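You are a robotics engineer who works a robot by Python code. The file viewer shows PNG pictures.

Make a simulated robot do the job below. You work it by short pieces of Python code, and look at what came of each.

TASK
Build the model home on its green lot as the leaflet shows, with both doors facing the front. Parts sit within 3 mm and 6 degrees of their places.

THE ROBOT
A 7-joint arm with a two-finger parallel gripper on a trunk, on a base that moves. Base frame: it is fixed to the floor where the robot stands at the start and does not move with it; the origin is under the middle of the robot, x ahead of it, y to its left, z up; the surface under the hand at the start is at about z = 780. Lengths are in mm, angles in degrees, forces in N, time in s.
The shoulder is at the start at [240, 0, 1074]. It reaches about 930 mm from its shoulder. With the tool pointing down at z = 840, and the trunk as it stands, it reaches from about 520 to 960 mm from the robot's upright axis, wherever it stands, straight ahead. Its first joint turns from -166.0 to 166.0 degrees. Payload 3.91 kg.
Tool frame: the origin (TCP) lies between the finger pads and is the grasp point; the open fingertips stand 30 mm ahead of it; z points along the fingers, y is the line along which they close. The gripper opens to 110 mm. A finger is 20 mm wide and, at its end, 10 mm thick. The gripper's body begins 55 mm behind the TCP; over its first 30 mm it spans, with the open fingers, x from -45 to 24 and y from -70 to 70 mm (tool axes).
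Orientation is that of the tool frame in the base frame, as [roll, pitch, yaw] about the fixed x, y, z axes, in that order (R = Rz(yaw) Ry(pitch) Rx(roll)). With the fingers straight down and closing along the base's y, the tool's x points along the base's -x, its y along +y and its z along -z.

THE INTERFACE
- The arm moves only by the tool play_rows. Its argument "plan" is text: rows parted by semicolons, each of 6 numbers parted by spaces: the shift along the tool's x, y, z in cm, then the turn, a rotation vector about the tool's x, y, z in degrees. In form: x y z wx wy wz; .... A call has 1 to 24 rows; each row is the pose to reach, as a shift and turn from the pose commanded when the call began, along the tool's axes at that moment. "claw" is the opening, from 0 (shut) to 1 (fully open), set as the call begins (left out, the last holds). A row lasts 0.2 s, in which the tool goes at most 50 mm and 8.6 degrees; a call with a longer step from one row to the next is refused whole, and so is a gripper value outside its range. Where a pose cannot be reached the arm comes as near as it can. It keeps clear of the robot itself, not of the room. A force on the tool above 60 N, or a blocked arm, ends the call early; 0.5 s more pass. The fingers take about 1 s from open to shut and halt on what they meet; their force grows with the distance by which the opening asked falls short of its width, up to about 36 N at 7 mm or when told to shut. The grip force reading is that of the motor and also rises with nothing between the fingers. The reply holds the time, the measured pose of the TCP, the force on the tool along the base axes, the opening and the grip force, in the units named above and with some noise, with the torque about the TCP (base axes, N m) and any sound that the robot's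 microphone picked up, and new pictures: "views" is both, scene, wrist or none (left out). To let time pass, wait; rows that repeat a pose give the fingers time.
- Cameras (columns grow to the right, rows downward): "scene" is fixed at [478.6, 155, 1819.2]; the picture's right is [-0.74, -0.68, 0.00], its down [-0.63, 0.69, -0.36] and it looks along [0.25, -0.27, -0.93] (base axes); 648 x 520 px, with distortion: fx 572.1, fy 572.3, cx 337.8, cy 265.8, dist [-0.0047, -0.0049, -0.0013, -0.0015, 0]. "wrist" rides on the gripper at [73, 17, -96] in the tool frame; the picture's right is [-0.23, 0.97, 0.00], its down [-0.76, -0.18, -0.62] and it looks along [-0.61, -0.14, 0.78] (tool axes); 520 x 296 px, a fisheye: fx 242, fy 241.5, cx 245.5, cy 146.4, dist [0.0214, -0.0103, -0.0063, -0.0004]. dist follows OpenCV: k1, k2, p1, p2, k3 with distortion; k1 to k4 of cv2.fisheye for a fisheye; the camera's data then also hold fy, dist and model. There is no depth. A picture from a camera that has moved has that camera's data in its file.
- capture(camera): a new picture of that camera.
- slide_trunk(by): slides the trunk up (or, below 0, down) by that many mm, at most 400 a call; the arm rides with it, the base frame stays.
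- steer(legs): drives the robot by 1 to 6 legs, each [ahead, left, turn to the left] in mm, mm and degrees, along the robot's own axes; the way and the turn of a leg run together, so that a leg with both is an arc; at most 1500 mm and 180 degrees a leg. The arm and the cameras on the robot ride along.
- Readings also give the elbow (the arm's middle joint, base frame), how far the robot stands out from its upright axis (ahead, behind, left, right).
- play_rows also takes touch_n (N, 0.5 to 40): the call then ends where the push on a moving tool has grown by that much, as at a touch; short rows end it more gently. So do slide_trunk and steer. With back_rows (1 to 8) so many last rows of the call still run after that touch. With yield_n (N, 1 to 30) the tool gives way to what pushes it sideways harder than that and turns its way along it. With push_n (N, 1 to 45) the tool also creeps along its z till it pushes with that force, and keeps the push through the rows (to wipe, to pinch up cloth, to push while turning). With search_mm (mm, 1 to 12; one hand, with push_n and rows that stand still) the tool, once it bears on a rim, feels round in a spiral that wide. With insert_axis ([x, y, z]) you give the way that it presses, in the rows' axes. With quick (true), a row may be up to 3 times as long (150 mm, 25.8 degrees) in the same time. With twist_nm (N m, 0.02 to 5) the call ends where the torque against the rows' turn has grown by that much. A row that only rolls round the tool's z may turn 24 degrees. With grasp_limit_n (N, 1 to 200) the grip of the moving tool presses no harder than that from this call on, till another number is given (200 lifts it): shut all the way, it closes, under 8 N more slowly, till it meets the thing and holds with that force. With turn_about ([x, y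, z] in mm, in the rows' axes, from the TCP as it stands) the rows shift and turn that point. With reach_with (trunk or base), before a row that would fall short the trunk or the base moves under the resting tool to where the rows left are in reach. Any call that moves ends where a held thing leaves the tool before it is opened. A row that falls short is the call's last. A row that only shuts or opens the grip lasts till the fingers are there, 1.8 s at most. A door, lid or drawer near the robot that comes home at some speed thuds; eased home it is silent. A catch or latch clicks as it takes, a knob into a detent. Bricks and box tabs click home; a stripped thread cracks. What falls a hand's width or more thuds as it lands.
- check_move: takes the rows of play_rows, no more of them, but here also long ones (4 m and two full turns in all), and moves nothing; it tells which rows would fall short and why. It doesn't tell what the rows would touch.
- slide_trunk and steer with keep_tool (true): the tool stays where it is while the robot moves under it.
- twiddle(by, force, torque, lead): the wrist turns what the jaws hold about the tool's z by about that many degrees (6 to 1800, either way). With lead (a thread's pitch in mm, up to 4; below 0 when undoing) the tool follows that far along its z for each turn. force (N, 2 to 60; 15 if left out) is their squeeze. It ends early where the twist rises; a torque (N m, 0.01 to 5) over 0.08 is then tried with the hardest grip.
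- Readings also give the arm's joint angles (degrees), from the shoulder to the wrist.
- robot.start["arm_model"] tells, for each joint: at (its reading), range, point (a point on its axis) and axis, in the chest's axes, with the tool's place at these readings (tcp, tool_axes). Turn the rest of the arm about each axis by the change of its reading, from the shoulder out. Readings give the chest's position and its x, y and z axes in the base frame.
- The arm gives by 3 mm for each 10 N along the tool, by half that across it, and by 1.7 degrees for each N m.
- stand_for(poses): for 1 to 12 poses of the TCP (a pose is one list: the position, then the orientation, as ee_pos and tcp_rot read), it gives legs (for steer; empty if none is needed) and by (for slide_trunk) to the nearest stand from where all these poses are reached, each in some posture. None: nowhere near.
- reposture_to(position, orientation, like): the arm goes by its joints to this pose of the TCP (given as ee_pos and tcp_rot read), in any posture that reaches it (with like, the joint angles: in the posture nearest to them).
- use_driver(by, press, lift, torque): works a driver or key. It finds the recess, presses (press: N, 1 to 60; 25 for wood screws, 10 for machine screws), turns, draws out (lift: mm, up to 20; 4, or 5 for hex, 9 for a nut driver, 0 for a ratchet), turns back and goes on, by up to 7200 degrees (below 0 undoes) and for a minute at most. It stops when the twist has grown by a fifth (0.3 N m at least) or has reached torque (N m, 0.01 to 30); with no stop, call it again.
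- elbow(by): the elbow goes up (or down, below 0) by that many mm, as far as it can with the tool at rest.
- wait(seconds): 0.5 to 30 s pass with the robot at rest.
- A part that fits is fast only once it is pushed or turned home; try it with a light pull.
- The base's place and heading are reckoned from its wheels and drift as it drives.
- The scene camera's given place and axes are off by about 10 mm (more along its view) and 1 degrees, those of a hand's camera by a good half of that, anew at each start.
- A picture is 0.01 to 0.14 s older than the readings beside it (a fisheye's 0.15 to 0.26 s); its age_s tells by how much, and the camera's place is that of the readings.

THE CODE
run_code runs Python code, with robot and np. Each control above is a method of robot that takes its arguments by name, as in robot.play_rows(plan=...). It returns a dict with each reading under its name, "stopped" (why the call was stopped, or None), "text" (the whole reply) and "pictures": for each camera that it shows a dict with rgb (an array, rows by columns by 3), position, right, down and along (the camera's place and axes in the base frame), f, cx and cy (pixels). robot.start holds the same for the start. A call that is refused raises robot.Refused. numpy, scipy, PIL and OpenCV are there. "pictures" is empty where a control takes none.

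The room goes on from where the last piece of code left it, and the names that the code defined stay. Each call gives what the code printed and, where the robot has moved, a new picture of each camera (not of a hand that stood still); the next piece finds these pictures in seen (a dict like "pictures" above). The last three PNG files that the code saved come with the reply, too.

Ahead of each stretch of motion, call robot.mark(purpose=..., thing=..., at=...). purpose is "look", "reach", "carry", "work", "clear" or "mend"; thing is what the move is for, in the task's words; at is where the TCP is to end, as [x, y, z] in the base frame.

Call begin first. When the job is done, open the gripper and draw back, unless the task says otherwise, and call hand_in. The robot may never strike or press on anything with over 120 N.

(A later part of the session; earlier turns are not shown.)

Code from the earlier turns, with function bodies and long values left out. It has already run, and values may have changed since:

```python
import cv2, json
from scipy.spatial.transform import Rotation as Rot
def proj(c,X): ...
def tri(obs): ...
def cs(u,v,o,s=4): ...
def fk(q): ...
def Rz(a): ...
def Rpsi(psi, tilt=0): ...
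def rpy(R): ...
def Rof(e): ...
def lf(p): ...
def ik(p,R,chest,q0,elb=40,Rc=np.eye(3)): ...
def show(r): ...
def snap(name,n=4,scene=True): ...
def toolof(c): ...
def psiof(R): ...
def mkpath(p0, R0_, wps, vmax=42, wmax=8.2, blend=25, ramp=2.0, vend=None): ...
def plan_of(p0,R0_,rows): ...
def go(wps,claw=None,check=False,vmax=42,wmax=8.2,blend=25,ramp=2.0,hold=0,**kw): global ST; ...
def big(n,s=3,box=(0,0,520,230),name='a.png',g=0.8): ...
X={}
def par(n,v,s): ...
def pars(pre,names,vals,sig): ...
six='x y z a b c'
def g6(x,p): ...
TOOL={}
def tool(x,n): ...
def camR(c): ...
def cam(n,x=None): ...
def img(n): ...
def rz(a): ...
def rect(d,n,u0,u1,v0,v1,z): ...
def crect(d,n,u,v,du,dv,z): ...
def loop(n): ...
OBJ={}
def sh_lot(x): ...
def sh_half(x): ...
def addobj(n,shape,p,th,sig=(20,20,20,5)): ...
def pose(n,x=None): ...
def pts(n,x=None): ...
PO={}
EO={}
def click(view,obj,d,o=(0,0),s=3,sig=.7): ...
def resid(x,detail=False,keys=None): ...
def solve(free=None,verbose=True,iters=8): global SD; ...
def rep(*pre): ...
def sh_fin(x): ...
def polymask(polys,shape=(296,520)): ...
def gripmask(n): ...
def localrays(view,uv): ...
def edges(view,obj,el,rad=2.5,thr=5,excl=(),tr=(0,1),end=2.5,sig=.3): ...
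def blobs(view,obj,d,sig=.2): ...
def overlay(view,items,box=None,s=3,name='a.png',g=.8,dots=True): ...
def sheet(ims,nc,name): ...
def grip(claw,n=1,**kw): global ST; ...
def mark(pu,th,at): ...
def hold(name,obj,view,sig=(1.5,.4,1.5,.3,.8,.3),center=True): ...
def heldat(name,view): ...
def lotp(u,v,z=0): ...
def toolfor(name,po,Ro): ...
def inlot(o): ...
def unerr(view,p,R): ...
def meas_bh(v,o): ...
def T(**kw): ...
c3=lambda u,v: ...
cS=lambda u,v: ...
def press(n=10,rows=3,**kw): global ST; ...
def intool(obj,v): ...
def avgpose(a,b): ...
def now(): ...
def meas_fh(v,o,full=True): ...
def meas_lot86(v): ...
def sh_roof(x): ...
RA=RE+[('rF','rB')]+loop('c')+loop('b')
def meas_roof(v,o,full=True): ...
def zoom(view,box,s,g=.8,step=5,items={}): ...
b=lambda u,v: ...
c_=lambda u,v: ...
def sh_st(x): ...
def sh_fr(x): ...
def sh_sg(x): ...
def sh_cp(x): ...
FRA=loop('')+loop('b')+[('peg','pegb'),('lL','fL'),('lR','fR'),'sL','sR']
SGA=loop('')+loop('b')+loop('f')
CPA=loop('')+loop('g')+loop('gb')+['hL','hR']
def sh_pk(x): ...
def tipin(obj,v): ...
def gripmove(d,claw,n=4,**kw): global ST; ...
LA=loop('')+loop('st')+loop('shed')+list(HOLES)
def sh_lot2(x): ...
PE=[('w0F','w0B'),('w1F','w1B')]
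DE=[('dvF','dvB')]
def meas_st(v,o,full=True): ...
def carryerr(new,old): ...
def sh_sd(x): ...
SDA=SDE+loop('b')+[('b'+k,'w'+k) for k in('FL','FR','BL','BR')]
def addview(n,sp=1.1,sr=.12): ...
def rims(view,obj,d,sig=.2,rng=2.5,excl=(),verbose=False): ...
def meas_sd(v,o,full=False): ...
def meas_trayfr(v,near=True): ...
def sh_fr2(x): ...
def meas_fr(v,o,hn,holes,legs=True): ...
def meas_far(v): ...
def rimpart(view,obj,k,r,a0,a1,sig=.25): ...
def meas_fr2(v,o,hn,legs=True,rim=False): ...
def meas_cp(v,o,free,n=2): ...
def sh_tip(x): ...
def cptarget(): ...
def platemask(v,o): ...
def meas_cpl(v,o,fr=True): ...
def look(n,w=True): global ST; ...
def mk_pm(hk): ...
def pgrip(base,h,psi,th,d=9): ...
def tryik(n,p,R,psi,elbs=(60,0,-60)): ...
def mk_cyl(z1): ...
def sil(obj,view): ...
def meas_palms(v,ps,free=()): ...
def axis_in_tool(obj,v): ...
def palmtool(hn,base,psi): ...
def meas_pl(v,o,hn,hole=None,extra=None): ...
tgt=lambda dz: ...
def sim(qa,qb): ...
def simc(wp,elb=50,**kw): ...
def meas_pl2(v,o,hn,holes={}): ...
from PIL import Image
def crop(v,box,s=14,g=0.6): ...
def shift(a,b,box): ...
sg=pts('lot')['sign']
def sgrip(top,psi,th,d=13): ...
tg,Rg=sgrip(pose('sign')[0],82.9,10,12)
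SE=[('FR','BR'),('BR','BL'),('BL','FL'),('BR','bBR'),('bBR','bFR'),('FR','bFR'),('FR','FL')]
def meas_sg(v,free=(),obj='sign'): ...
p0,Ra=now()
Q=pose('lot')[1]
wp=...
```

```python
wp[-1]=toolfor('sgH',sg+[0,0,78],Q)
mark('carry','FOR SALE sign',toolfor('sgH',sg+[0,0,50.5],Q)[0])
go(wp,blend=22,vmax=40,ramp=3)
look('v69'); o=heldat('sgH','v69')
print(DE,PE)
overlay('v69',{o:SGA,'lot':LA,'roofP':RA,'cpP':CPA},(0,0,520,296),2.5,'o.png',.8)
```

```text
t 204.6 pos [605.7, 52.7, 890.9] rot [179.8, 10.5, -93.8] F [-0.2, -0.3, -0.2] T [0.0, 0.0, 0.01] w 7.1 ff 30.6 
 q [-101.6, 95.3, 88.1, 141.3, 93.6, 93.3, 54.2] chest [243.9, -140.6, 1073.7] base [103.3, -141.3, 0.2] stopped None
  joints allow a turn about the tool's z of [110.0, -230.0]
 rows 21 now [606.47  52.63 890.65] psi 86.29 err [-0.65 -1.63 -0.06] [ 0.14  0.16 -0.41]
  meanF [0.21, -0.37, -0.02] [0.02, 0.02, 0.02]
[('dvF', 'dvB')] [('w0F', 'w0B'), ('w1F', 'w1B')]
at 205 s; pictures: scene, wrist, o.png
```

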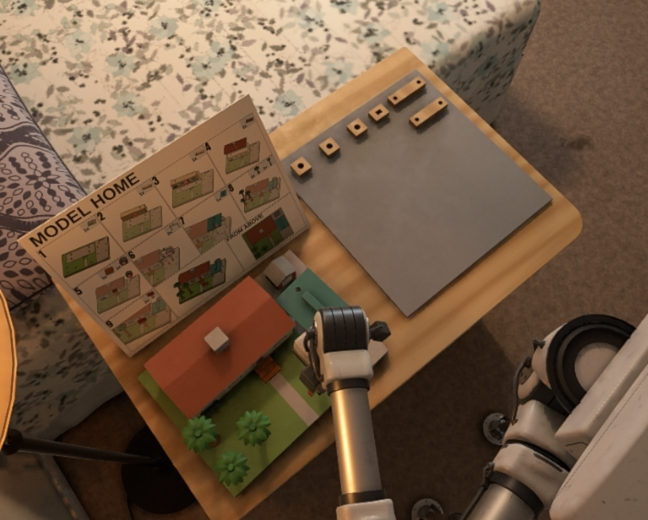

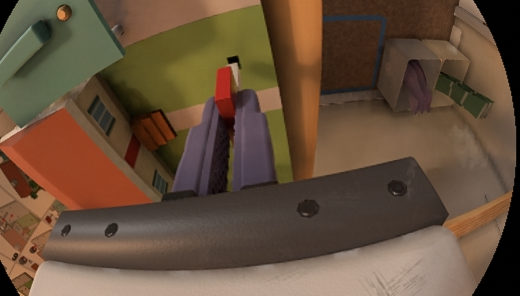

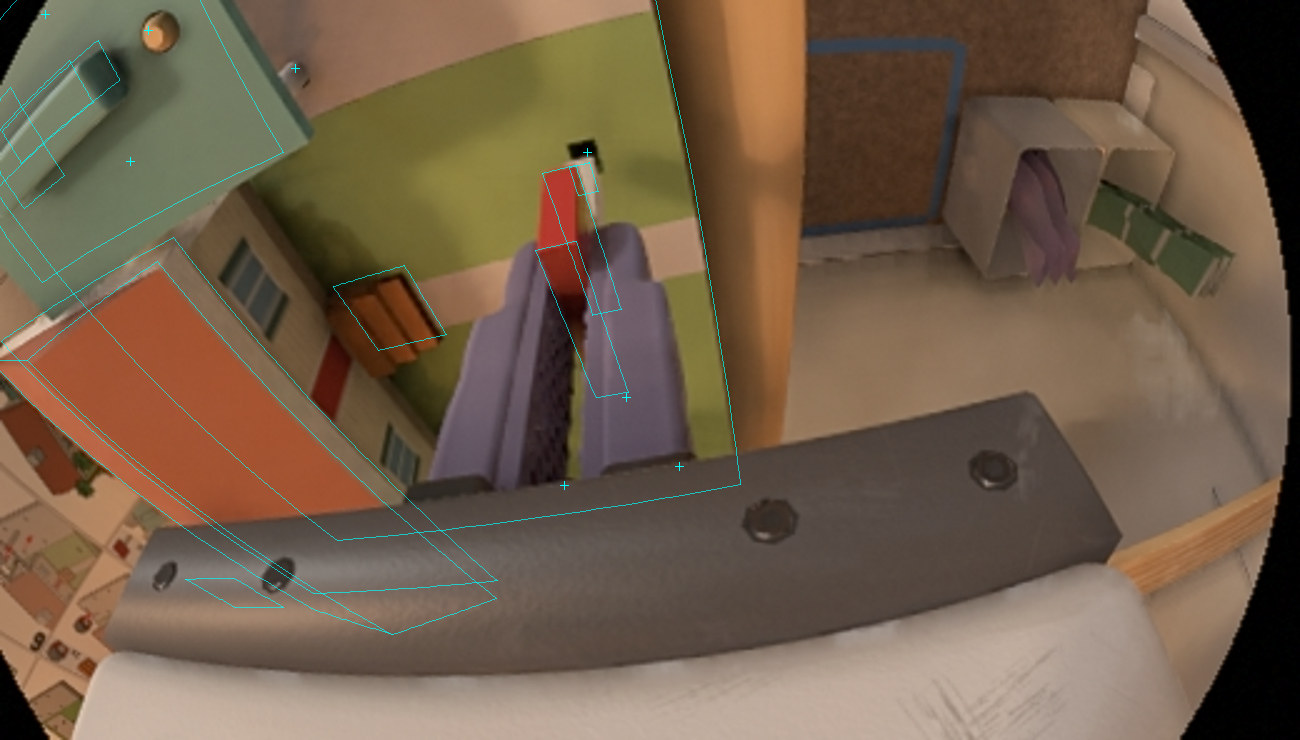

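```python
def meas_sg2(v,o,slot=()):
    for it in range(3):
        r=[4,2.5,1.7][it]; c=cam(v); P_=pts(o)
        ex=[cv2.convexHull((proj(c,list(P_.values()))[:,None]+np.array([[-3,-3],[3,-3],[3,3],[-3,3]])).reshape(-1,2).astype(np.float32))[:,0]]
        edges(v,'lot',DE,rad=r,tr=(0,.3),excl=ex); edges(v,'lot',PE,rad=r,tr=(0,.9),excl=ex); edges(v,'lot',[('FL','FR')],rad=min(r,2),excl=ex,thr=3)
        if slot: edges(v,'lot',slot,rad=min(r,2),end=1.5,excl=ex)
        edges(v,'roofP',[('FR','BR'),('FL','BL')][1:],rad=r,tr=(.05,.5))
        edges(v,o,[('BR','bBR'),('bBR','bFR'),('FR','bFR')],rad=min(r,2),thr=4)
        solve([v+'.','sgH.'],verbose=it==2,iters=3)
    rep(v+'.','sgH.'); q,Q=pose('lot'); po,Ro=pose(o)
    ft=Q.T@(po+Ro@[0,0,-65]-q); print('foot',ft,'top',Q.T@(po-q),'rot',Rot.from_matrix(Q.T@Ro).as_euler('xyz',degrees=True),'slot',Q.T@(sg-q)); return ft
print(loop('sg'),{k:(Q.T@(v-pose('lot')[0])).round(1) for k,v in pts('lot').items() if k[:2] in('sg','dv','w0','w1')})
ft=meas_sg2('v69',o,loop('sg'))
overlay('v69',{o:SGA,'lot':LA+DE+PE+loop('sg'),'roofP':RA,'cpP':CPA},(0,0,330,210),4,'o.png',.8)
overlay('v69',{o:SGA,'lot':LA+DE+PE+loop('sg')},(205,45,265,105),14,'o2.png',.8)
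```

```text
[('sgFR', 'sgFL'), ('sgFL', 'sgBL'), ('sgBL', 'sgBR'), ('sgBR', 'sgFR')] {'sgFR': array([-109.4,  -46.6,    0. ]), 'sgFL': array([-109.4,  -33.8,    0. ]), 'sgBL': array([-100.6,  -33.8,    0. ]), 'sgBR': array([-100.6,  -46.6,    0. ]), 'w0F': array([-134. ,   -9.3,    0. ]), 'w0B': array([-31. ,  -9.3,   0. ]), 'w1F': array([-134.,   15.,    0.]), 'w1B': array([-31.,  15.,   0.]), 'dvF': array([-134. ,  -82.5,    0. ]), 'dvB': array([134. , -82.5,   0. ])}
rms 0.25
v69. x=-1.37(0.19) y=-1.61(0.20) z=0.03(0.21) a=-0.09(0.11) b=-0.00(0.11) c=-0.01(0.14)
sgH. x=-4.00(0.29) y=-0.08(0.18) z=12.90(0.55) a=-0.31(0.35) b=-0.48(0.85) c=-0.12(0.35)
foot [-105.21  -41.99   13.66] top [-104.8   -42.69   78.66] rot [ 0.62  0.36 -0.24] slot [-105.01  -40.2     0.  ]
at 205 s; pictures: o.png, o2.png
```

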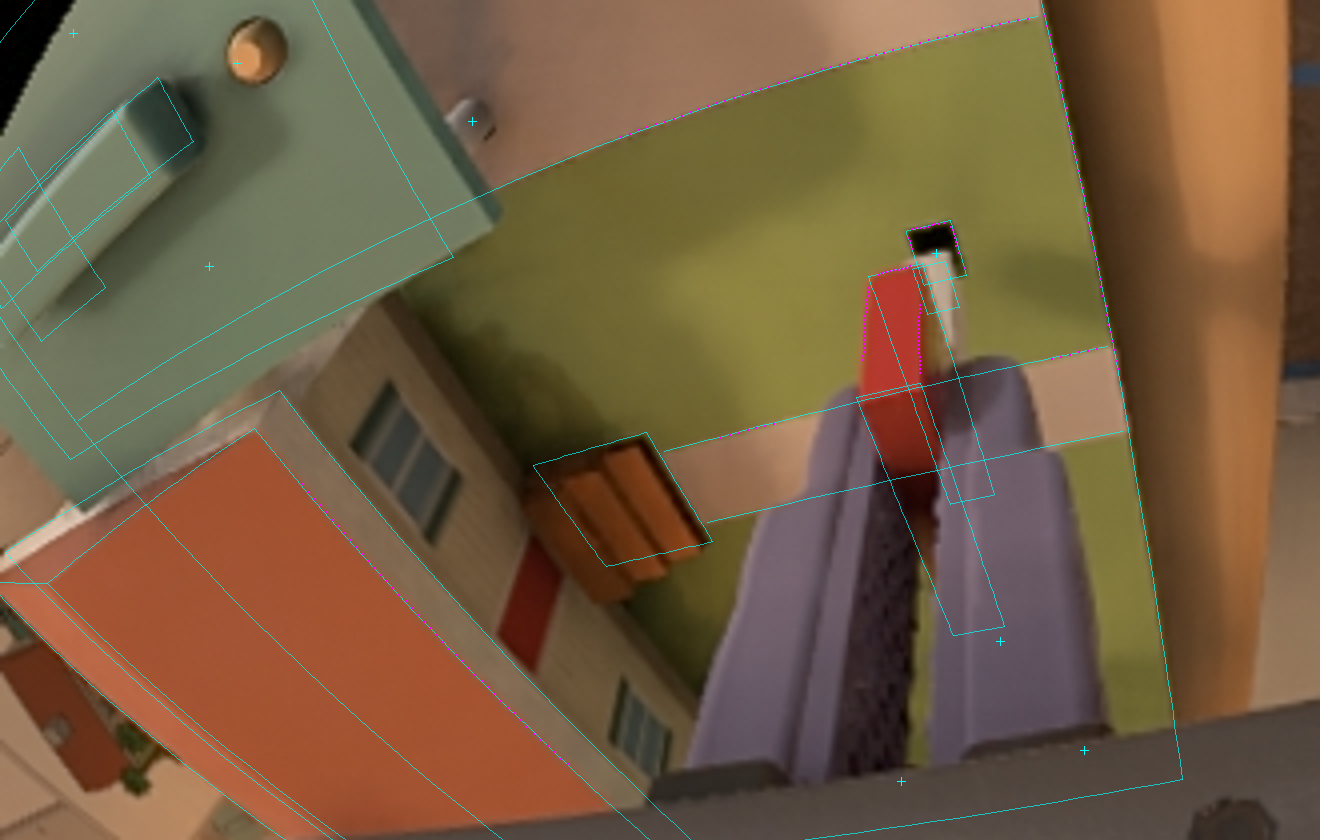

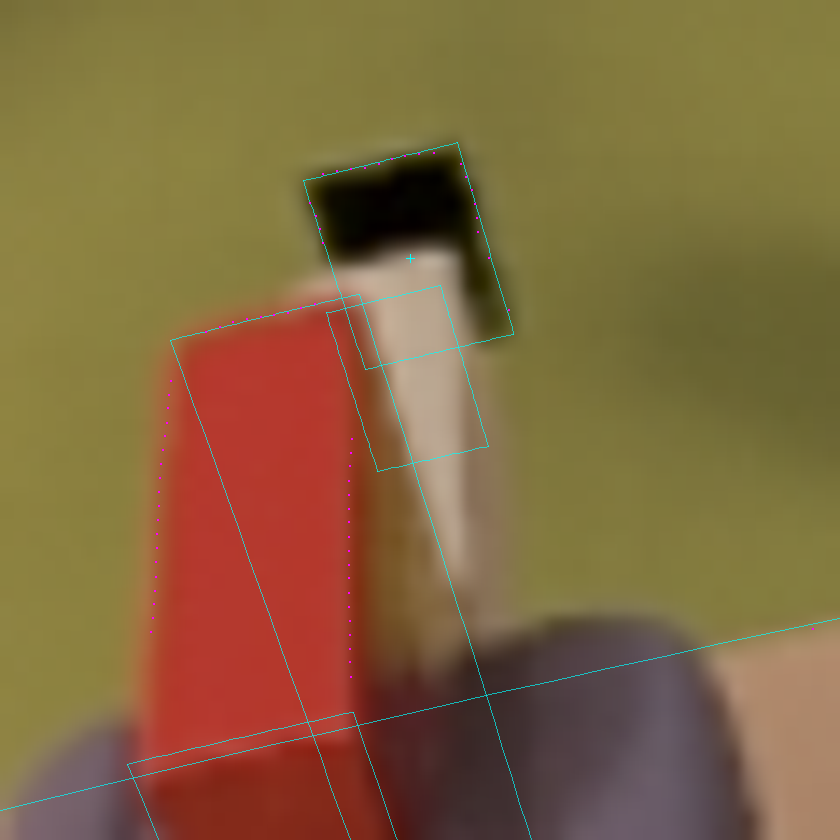

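```python
print({k:X[k] for k in X if k.startswith('sg_')})
X['sg_pT']=8 if X['sg_pT']>4 else 4; X['sg_pL']=12 if X['sg_pL']>7 else 6
pt,Rt=unerr('v69',*toolfor('sgH',sg+[0,0,67.5],Q))
go([(pt,Rt)],vmax=4)
look('v70'); carryerr('v70','v69'); o=heldat('sgH','v70'); ft=meas_sg2('v70',o)
def ovs(v,o,name='o2.png'):
    box=(210,50,255,95); s=18; J=crop(v,box,s,.8).copy(); c=cam(v); po,Ro=pose(o)
    for P_,col in(([pts('lot')['sg'+k] for k in('FR','FL','BL','BR')],(0,255,255)),([po+Ro@[a,b,-65] for a,b in((-4,-6),(-4,6),(4,6),(4,-6))],(255,0,255))):
        cv2.polylines(J,[((proj(c,P_)-box[:2]+.5)*s-.5).round().astype(np.int32)],True,col,1)
    Image.fromarray(J).save(name)
ovs('v69',heldat('sgH','v69'),'o.png'); ovs('v70',o)
```

```text
{'sg_T': 7.874468580910772, 'sg_L': 45.80320475819817, 'sg_bh': 29.05217605889546, 'sg_pT': 6.0, 'sg_pL': 10.0}
t 206.3 pos [606.3, 58.1, 881.7] rot [-179.8, 9.4, -93.1] F [-0.2, 0.6, -0.2] T [0.02, 0.02, -0.01] w 7.1 ff 29.7 
 q [-102.7, 94.3, 89.7, 140.8, 94.9, 92.1, 55.1] chest [243.8, -140.6, 1073.7] base [103.3, -141.3, 0.2] stopped None
  joints allow a turn about the tool's z of [110.0, -230.0]
 rows 5 now [606.65  58.16 881.36] psi 86.87 err [-1.69  2.08  0.76] [-0.48  0.05  0.32]
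  meanF [0.14, 0.13, -0.08] [0.02, 0.02, -0.01]
rms 0.27
v70. x=-0.02(0.20) y=-1.21(0.19) z=-0.28(0.20) a=-0.13(0.11) b=-0.04(0.11) c=-0.05(0.14)
sgH. x=-4.00(0.28) y=-0.11(0.17) z=13.14(0.54) a=-0.48(0.32) b=-0.78(0.80) c=-0.20(0.35)
foot [-105.55  -38.14    2.77] top [-105.38  -37.9    67.77] rot [-0.22  0.15  0.37] slot [-105.01  -40.2     0.  ]
at 207 s; pictures: scene, wrist, o.png, o2.png
```

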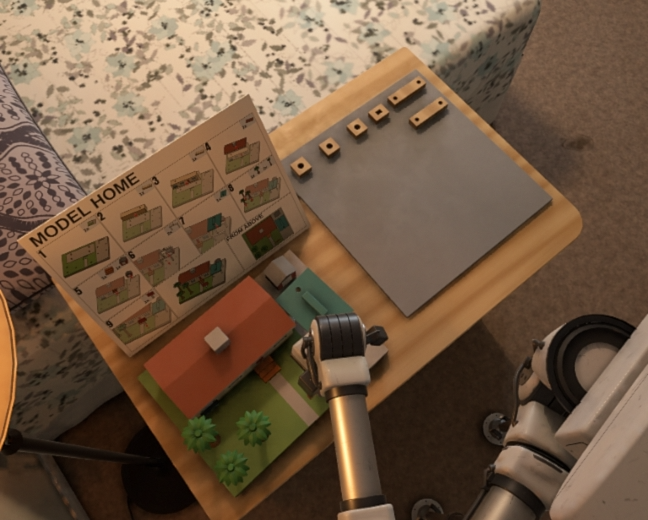

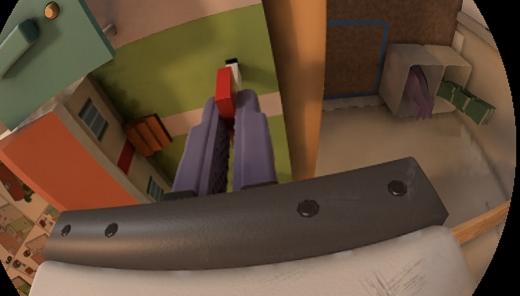

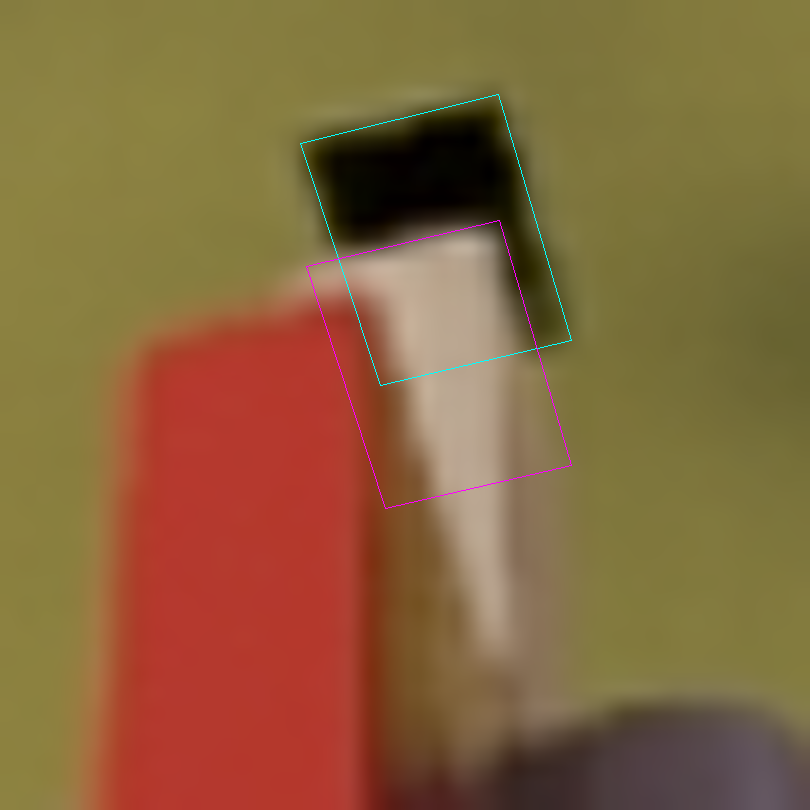

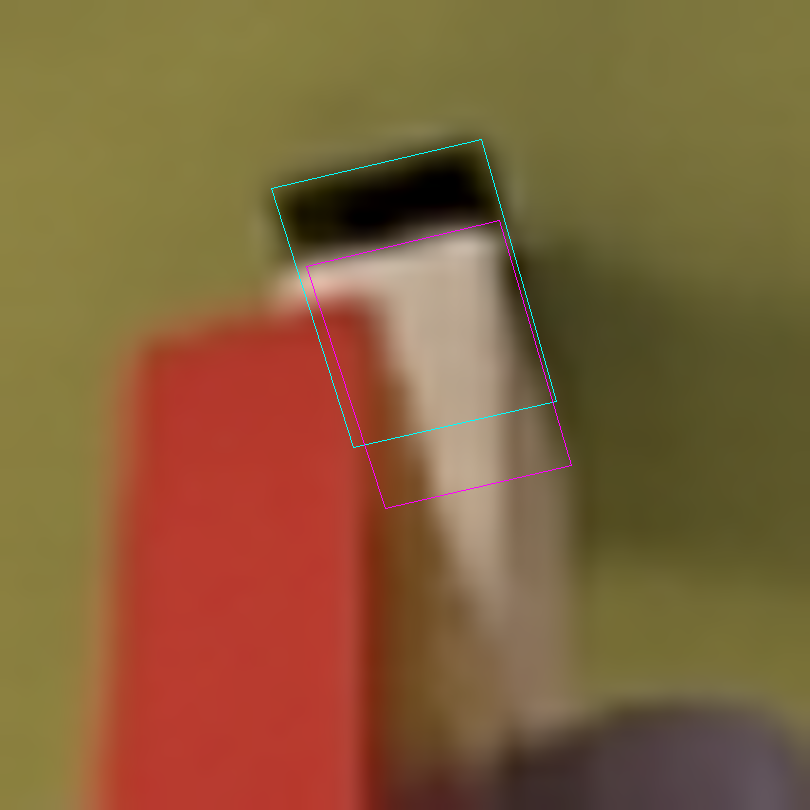

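```python
p0,Ra=now(); d=Q@[0.45,-1.9,0]
go([(p0+d+[0,0,-0.8],Ra),(p0+d+[0,0,-19],Ra)],vmax=2.4,blend=0.5,ramp=2,touch_n=6)
look('v71'); carryerr('v71','v70'); o=heldat('sgH','v71'); ft=meas_sg2('v71',o); ovs('v71',o)
```

```text
t 209.7 pos [607.6, 57.5, 863.6] rot [-180.0, 9.4, -93.3] F [-0.6, -0.2, 0.5] T [-0.02, -0.03, 0.02] w 7.1 ff 30.4 
 q [-102.0, 93.4, 92.8, 140.6, 97.5, 91.1, 54.7] chest [243.8, -140.7, 1073.7] base [103.4, -141.3, 0.2] stopped stopped in row 11: the force on the tool changed by as much as was asked; the commanded pose now lies on the row's line, as far along as the tool got
  joints allow a turn about the tool's z of [110.0, -230.0]
  stopped in row 11 the force on the tool changed by as much as was asked; the commanded pose now lies on the row's line, as far along as the tool got
 rows 11 now [607.52  56.82 863.72] psi 86.75 err [0.44 0.68 1.25] [-0.09  0.26 -0.1 ]
  meanF [-1.01, -1.35, 0.82] [-0.07, 0.13, -0.02]
rms 0.27
v71. x=-0.98(0.17) y=-1.38(0.16) z=0.22(0.19) a=-0.10(0.12) b=-0.02(0.12) c=-0.05(0.16)
sgH. x=-4.02(0.27) y=-0.11(0.17) z=13.37(0.53) a=-0.61(0.31) b=-0.95(0.78) c=-0.28(0.34)
foot [-105.05  -39.31  -14.63] top [-104.64  -39.36   50.37] rot [0.04 0.36 0.38] slot [-105.01  -40.2     0.  ]
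at 210 s; pictures: scene, wrist, o2.png
```

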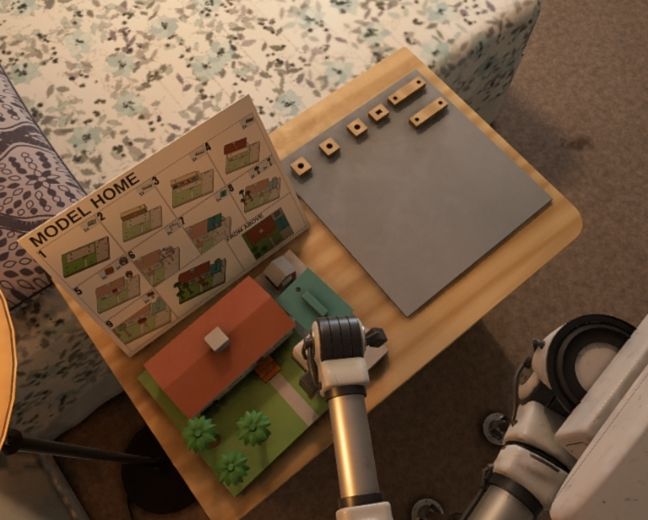

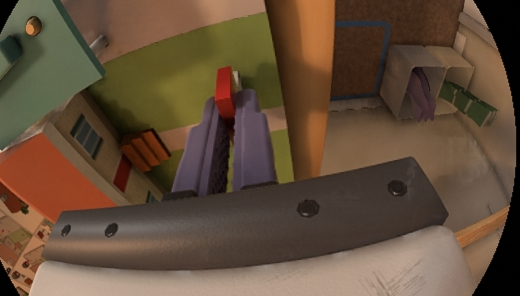

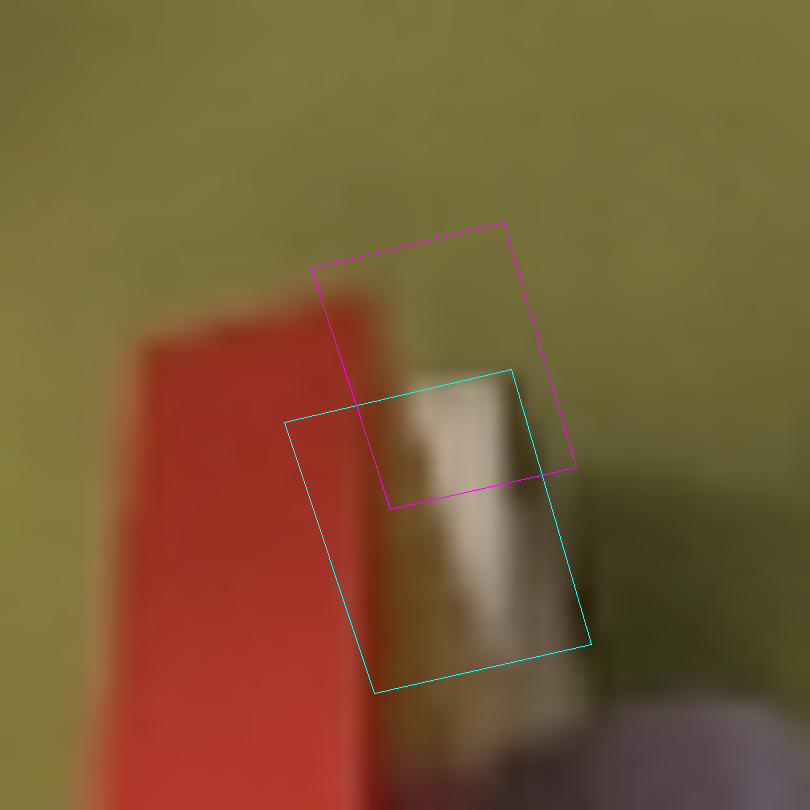

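```python
print({k:round(X[k],1) for k in X if k.startswith(('cp_','cpP','f1P','f2P','fr_','stP','sdP'))}, OBJ['cpP'])
for a in [k for k in ('S:v50','S:v52','S:v53','S:v57','S:v58','S:v61')]:
    try: print(a,shift('S:v67',a,(280,275,350,340)))
    except Exception as e: print(a,'x')
for v in('v69','v71'): overlay(v,{'cpP':CPA,'f1P':FRA,'f2P':FRA,'roofP':RA},(0,0,200,190),5,'o%s.png'%v,.8)
overlay('S:v67',{'cpP':CPA,'roofP':RA,'sdP':SDA},(240,240,400,400),6,'o.png',.8)
```

```text
{'fr_T': 11.6, 'fr_L': 79.8, 'fr_bh': 9.3, 'fr_gh': 10.3, 'fr_lv': 34.0, 'cp_U': 83.5, 'cp_V': 111.9, 'cp_t': 6.0, 'cp_hv': 40.0, 'cp_gU': 11.9, 'cp_gV': 50.7, 'cp_gh': 11.3, 'stP.x': 702.6, 'stP.y': 97.9, 'stP.z': 796.8, 'stP.t': -3.3, 'sdP.x': 812.3, 'sdP.y': -43.0, 'sdP.z': 797.3, 'sdP.t': -3.2, 'fr_r': 4.1, 'f1P.x': 757.4, 'f1P.y': -39.7, 'f1P.z': 846.5, 'f1P.t': -3.0, 'f2P.x': 677.8, 'f2P.y': -34.4, 'f2P.z': 847.8, 'f2P.t': -3.3, 'cpP.x': 716.5, 'cpP.y': -38.0, 'cpP.z': 853.5, 'cpP.t': 86.3} {'shape': 'cp'}
S:v50 (0.426, array([-23.12,  19.56]))
S:v52 (0.552, array([19.46, 16.92]))
S:v53 (0.488, array([16.26,  9.29]))
S:v57 (0.571, array([-6.26,  2.01]))
S:v58 (0.526, array([ 3.91, -1.49]))
S:v61 x
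at 210 s; pictures: ov69.png, ov71.png, o.png
```

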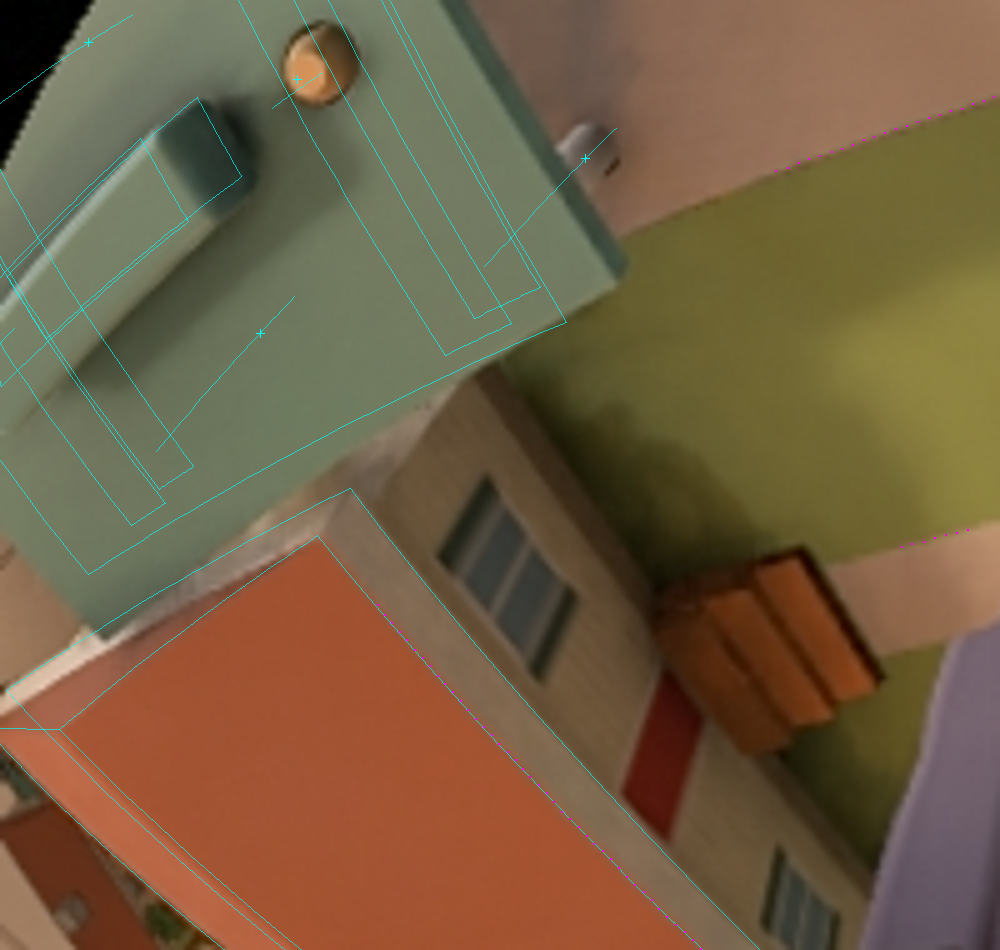

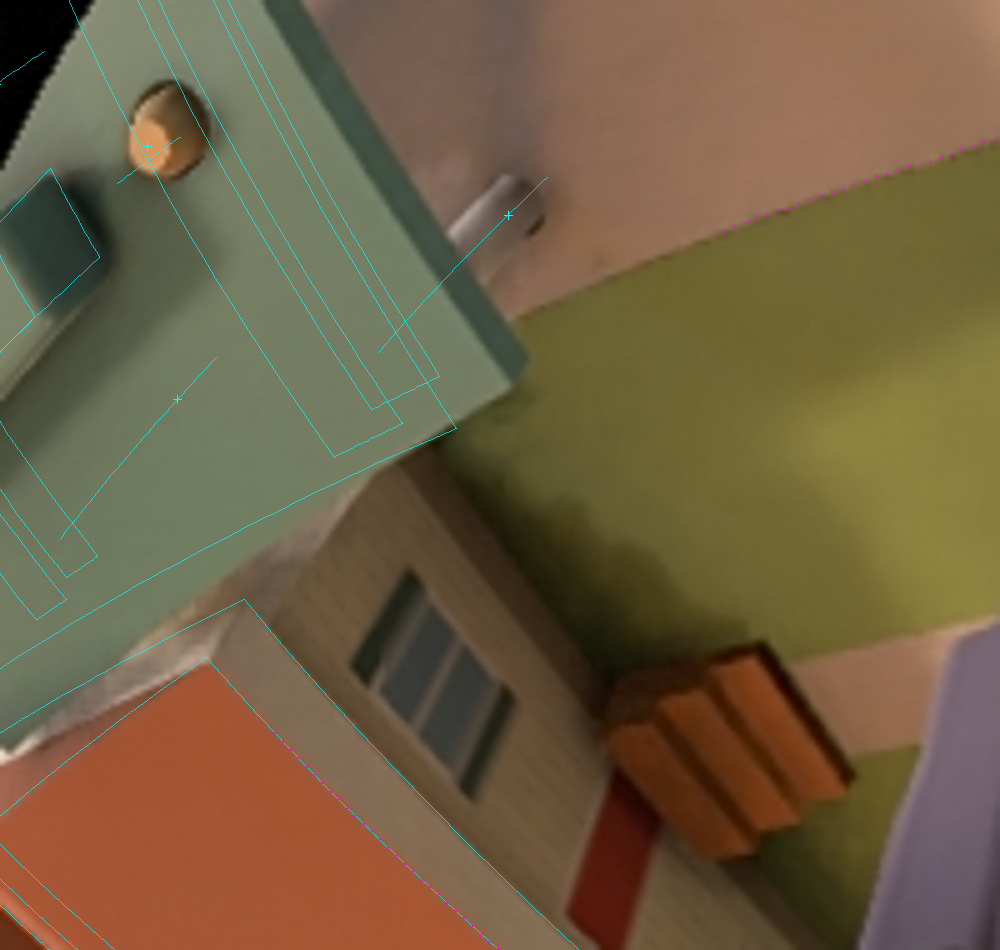

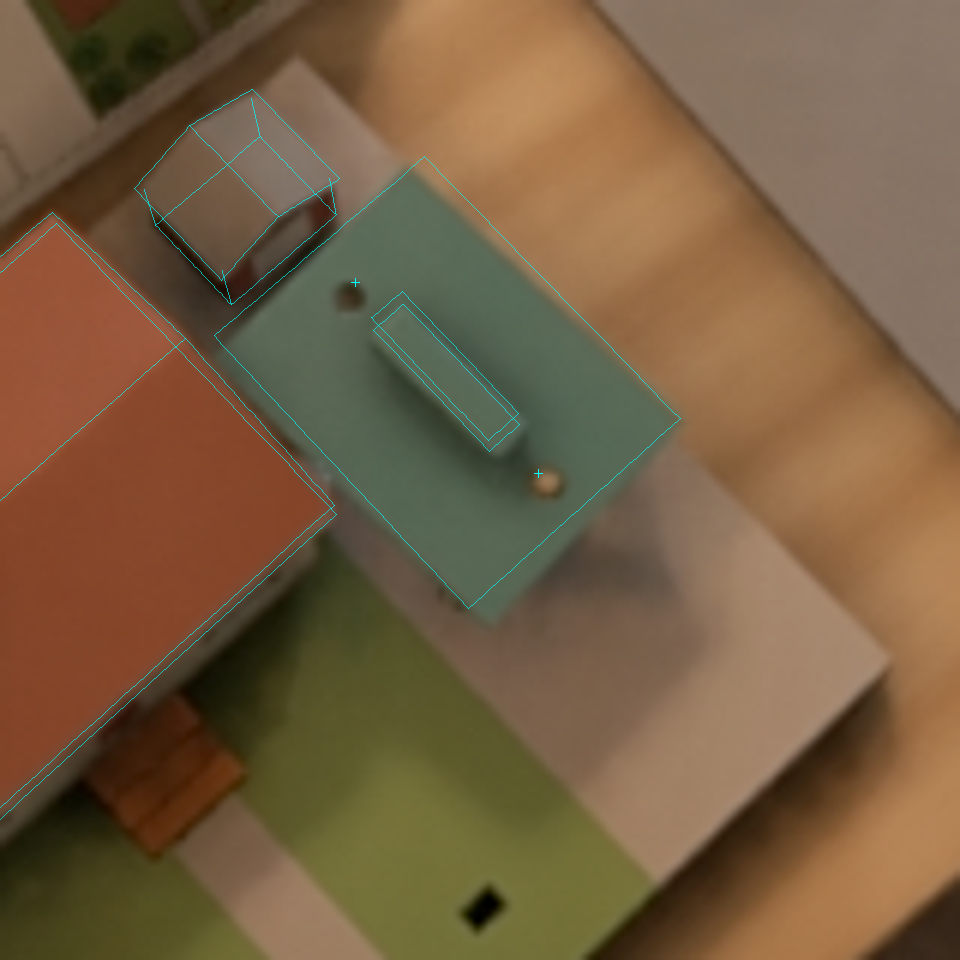

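```python
q,Q=pose('lot'); print({k:(Q.T@(v-q)).round(1) for k,v in pts('lot').items() if k[0] in 'ch'})
for k in('cpP','f1P','f2P'): print(k,inlot(k))
print(sorted({k[0] for k in list(EO)+list(PO) if k[1].startswith('cp')}), sorted({k[1] for k in list(EO)+list(PO) if k[1].startswith('cp')}))
print({k:(Q.T@(v-q)).round(1) for k,v in pts('f2P').items()})
```

```text
{'hFR': array([ -29.7, -165.4,    0. ]), 'hFL': array([-29.7, -97.3,   0. ]), 'hBL': array([ 50.3, -97.3,   0. ]), 'hBR': array([  50.3, -165.4,    0. ])}
cpP (array([   9.48, -132.36,   52.43]), array([ 0.  ,  0.  , 89.64]))
f1P (array([  50.46, -131.67,   45.38]), array([0. , 0. , 0.3]))
f2P (array([ -29.34, -130.94,   46.7 ]), array([0.  , 0.  , 0.02]))
['v46', 'v47', 'v48', 'v49', 'v50', 'v51'] ['cpH@v46', 'cpH@v47', 'cpH@v48', 'cpH@v49', 'cpH@v50', 'cpP']
{'FR': array([ -35.1, -170.8,   46.7]), 'FL': array([-35.1, -91.1,  46.7]), 'BL': array([-23.6, -91.1,  46.7]), 'BR': array([ -23.5, -170.8,   46.7]), 'bFR': array([ -35.1, -170.8,   37.4]), 'bFL': array([-35.1, -91.1,  37.4]), 'bBL': array([-23.6, -91.1,  37.4]), 'bBR': array([ -23.5, -170.8,   37.4]), 'pegb': array([ -29.3, -130.9,   46.7]), 'peg': array([ -29.3, -130.9,   57. ]), 'lL': array([-29.3, -96.9,  37.4]), 'sL': array([-29.3, -96.9,   1.7]), 'fL': array([-29.3, -96.9, -11.3]), 'lR': array([ -29.3, -164.9,   37.4]), 'sR': array([ -29.3, -164.9,    1.7]), 'fR': array([ -29.3, -164.9,  -11.3]), 'a0': array([ -32.6, -162.6,   10.7]), 'a1': array([ -32.6, -162.6,  -10.3]), 'c0': array([ -26. , -167.2,   10.7]), 'c1': array([ -26. , -167.2,  -10.3])}
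at 210 s; pictures: none, as the robot has not moved
```

```python
p_,R_=pose('cpP'); OBJ['cpN']=dict(shape='cp',R=R_); pars('cpN.',six,list(p_+[-3,1.5,-1])+[0,0,0],(8,8,8,3,3,4))
def cs5(u,v,s=5): return np.array([(u+.5)/s-.5,(v+.5)/s-.5])
PO[('v69','cpN','BL')]=(cs5(616,284),.7); PO[('v69','cpN','BR')]=(cs5(104,638),1); PO[('v69','cpN','hL')]=(cs5(322,63),.7)
PO[('v71','cpN','BL')]=(cs5(512,386),.7); PO[('v71','cpN','hL')]=(cs5(170,129),.7)
for k,uv in dict(hL=(547,483),hR=(349,297),FL=(686,426),BL=(489,628)).items(): PO[('S:v67','cpN',k)]=(cs5(*uv,6)+240,.6)
solve(['cpN.']); rep('cpN.'); print(inlot('cpN'))
for it in range(2):
    for v in('v69','v70','v71'):
        edges(v,'cpN',[('FL','BL'),('bFL','bBL')],rad=1.6); edges(v,'cpN',[('BL','BR')],rad=2.2,tr=(0,.55)); edges(v,'cpN',[('BR','FR')],rad=2.2,tr=(0,.2))
    for v in('S:v67','S:v68'): edges(v,'cpN',[('FL','BL'),('FR','FL')],rad=2); edges(v,'cpN',[('BL','BR')],rad=2,tr=(0,.5),thr=3); edges(v,'cpN',[('BR','FR')],rad=2,tr=(.65,1))
    solve(['cpN.'])
rep('cpN.'); print(inlot('cpN'),'nominal',(10.3,-131.35))
for v in('v69','v71'): overlay(v,{'cpN':CPA,'roofP':RA},(0,0,200,190),5,'o%s.png'%v,.8)
overlay('S:v67',{'cpN':CPA,'roofP':RA,'sdP':SDA,'lot':LA+DE+loop('sg')},(240,240,400,400),6,'o.png',.8)
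```

```text
rms 0.4
cpN. x=711.96(0.47) y=-34.66(0.29) z=858.23(0.71) a=-0.76(0.94) b=-6.22(0.58) c=4.15(0.41)
(array([   4.78, -129.29,   57.12]), array([-6.23,  0.58, 93.76]))
rms 0.18
rms 0.18
cpN. x=711.76(0.13) y=-34.32(0.08) z=859.03(0.21) a=-0.47(0.35) b=-6.64(0.11) c=4.56(0.14)
(array([   4.56, -128.96,   57.92]), array([-6.65,  0.31, 94.19])) nominal (10.3, -131.35)
at 210 s; pictures: ov69.png, ov71.png, o.png
```

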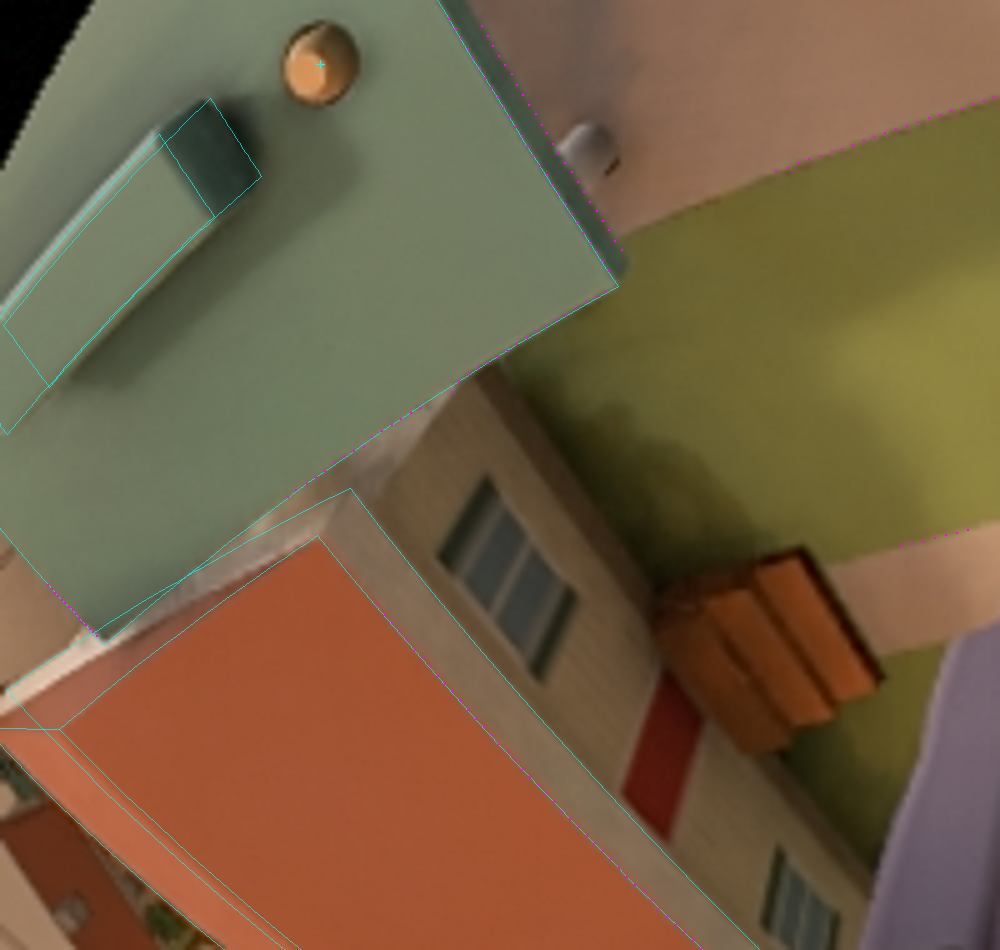

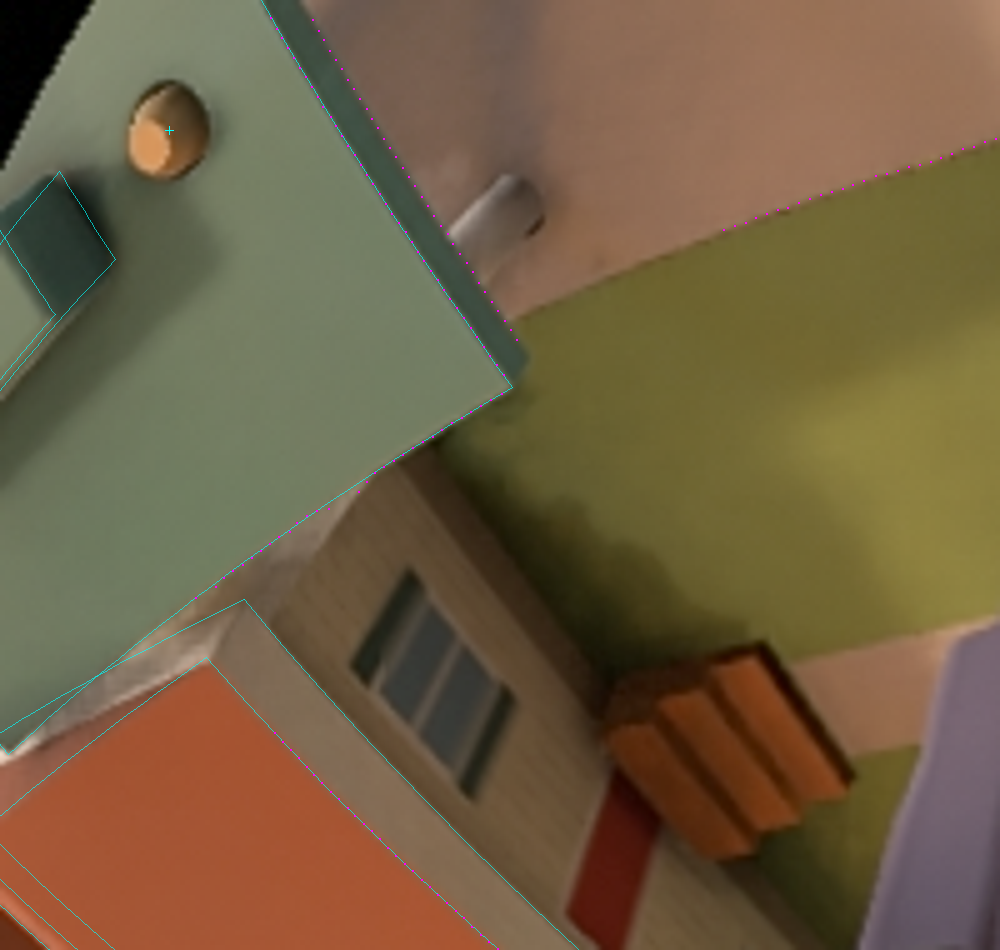

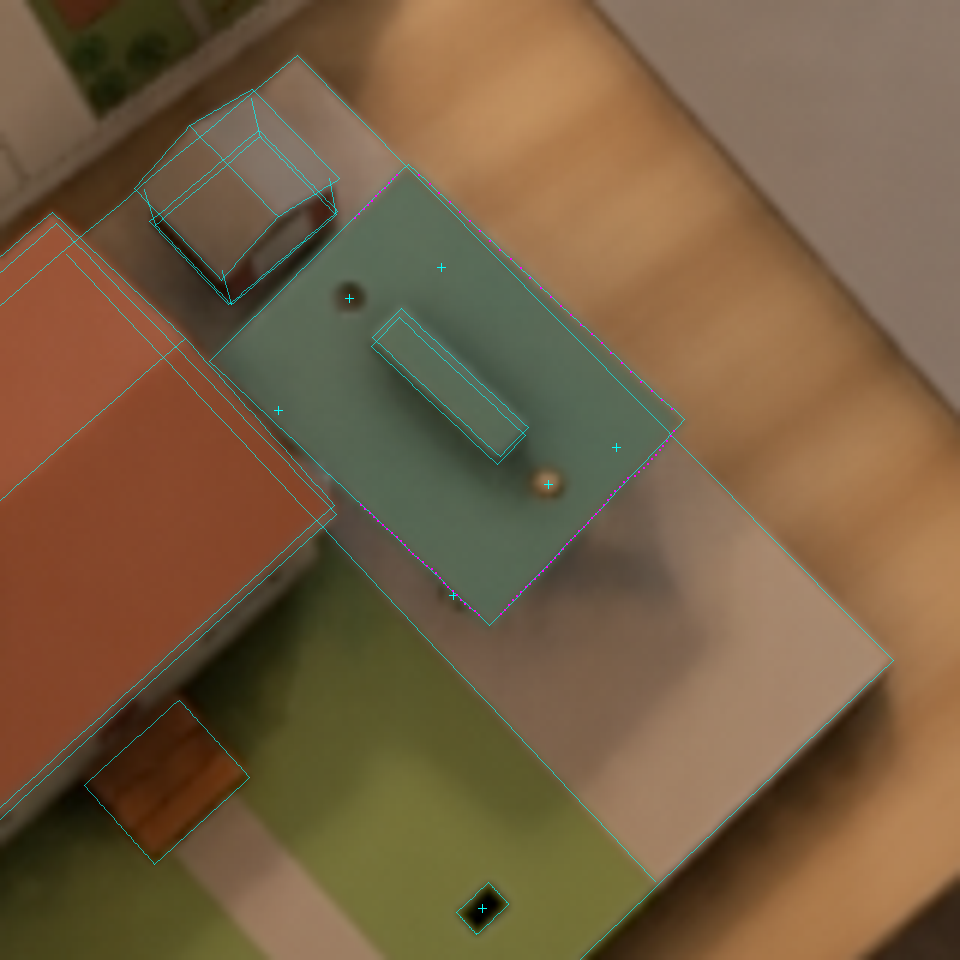

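```python
ims=[]
for i in list(range(50,69)):
    v='S:v%d'%i
    try: J=crop(v,(255,245,375,365),2.6,.8).copy()
    except Exception as e: continue
    cv2.putText(J,v,(5,20),0,.6,(255,255,255),2); ims.append(J)
while len(ims)%5: ims.append(ims[0]*0)
Image.fromarray(np.vstack([np.hstack(ims[i:i+5]) for i in range(0,len(ims),5)])).save('o.png')
ims=[]
for i in (49,50,51,52,53,57):
    v='v%d'%i; J=crop(v,(0,0,520,296),1.5,.8).copy(); cv2.putText(J,v,(5,20),0,.6,(255,255,255),2); ims.append(J)
Image.fromarray(np.vstack([np.hstack(ims[i:i+2]) for i in range(0,len(ims),2)])).save('o2.png')
for i in range(50,72): p,R=TOOL['v%d'%i]; print(i,p.round(0),round(psiof(R)),round(np.degrees(np.arccos(-R[2,2]))))
```

```text
50 [718. -45. 891.] 86 12
51 [716. -44. 891.] 86 12
52 [ 898. -307.  892.] -7 50
53 [ 927. -310.  868.] -7 50
54 [673. 236. 889.] 35 50
55 [670. 235. 885.] 35 50
56 [670. 235. 869.] 35 50
57 [ 880. -376.  860.] -10 57
58 [ 914. -386.  839.] -10 57
59 [615. 232. 861.] 82 57
60 [617. 230. 839.] 82 57
61 [ 910. -246.  889.] 8 50
62 [ 939. -241.  866.] 8 50
63 [629. 163. 892.] 85 50
64 [630. 171. 882.] 85 50
65 [629. 168. 881.] 85 50
66 [629. 167. 866.] 85 50
67 [ 926. -454.  903.] 83 9
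68 [ 926. -453.  864.] 83 10
69 [608.  53. 892.] 86 11
70 [607.  58. 881.] 87 9
71 [608.  57. 864.] 87 10
at 210 s; pictures: o.png, o2.png
```

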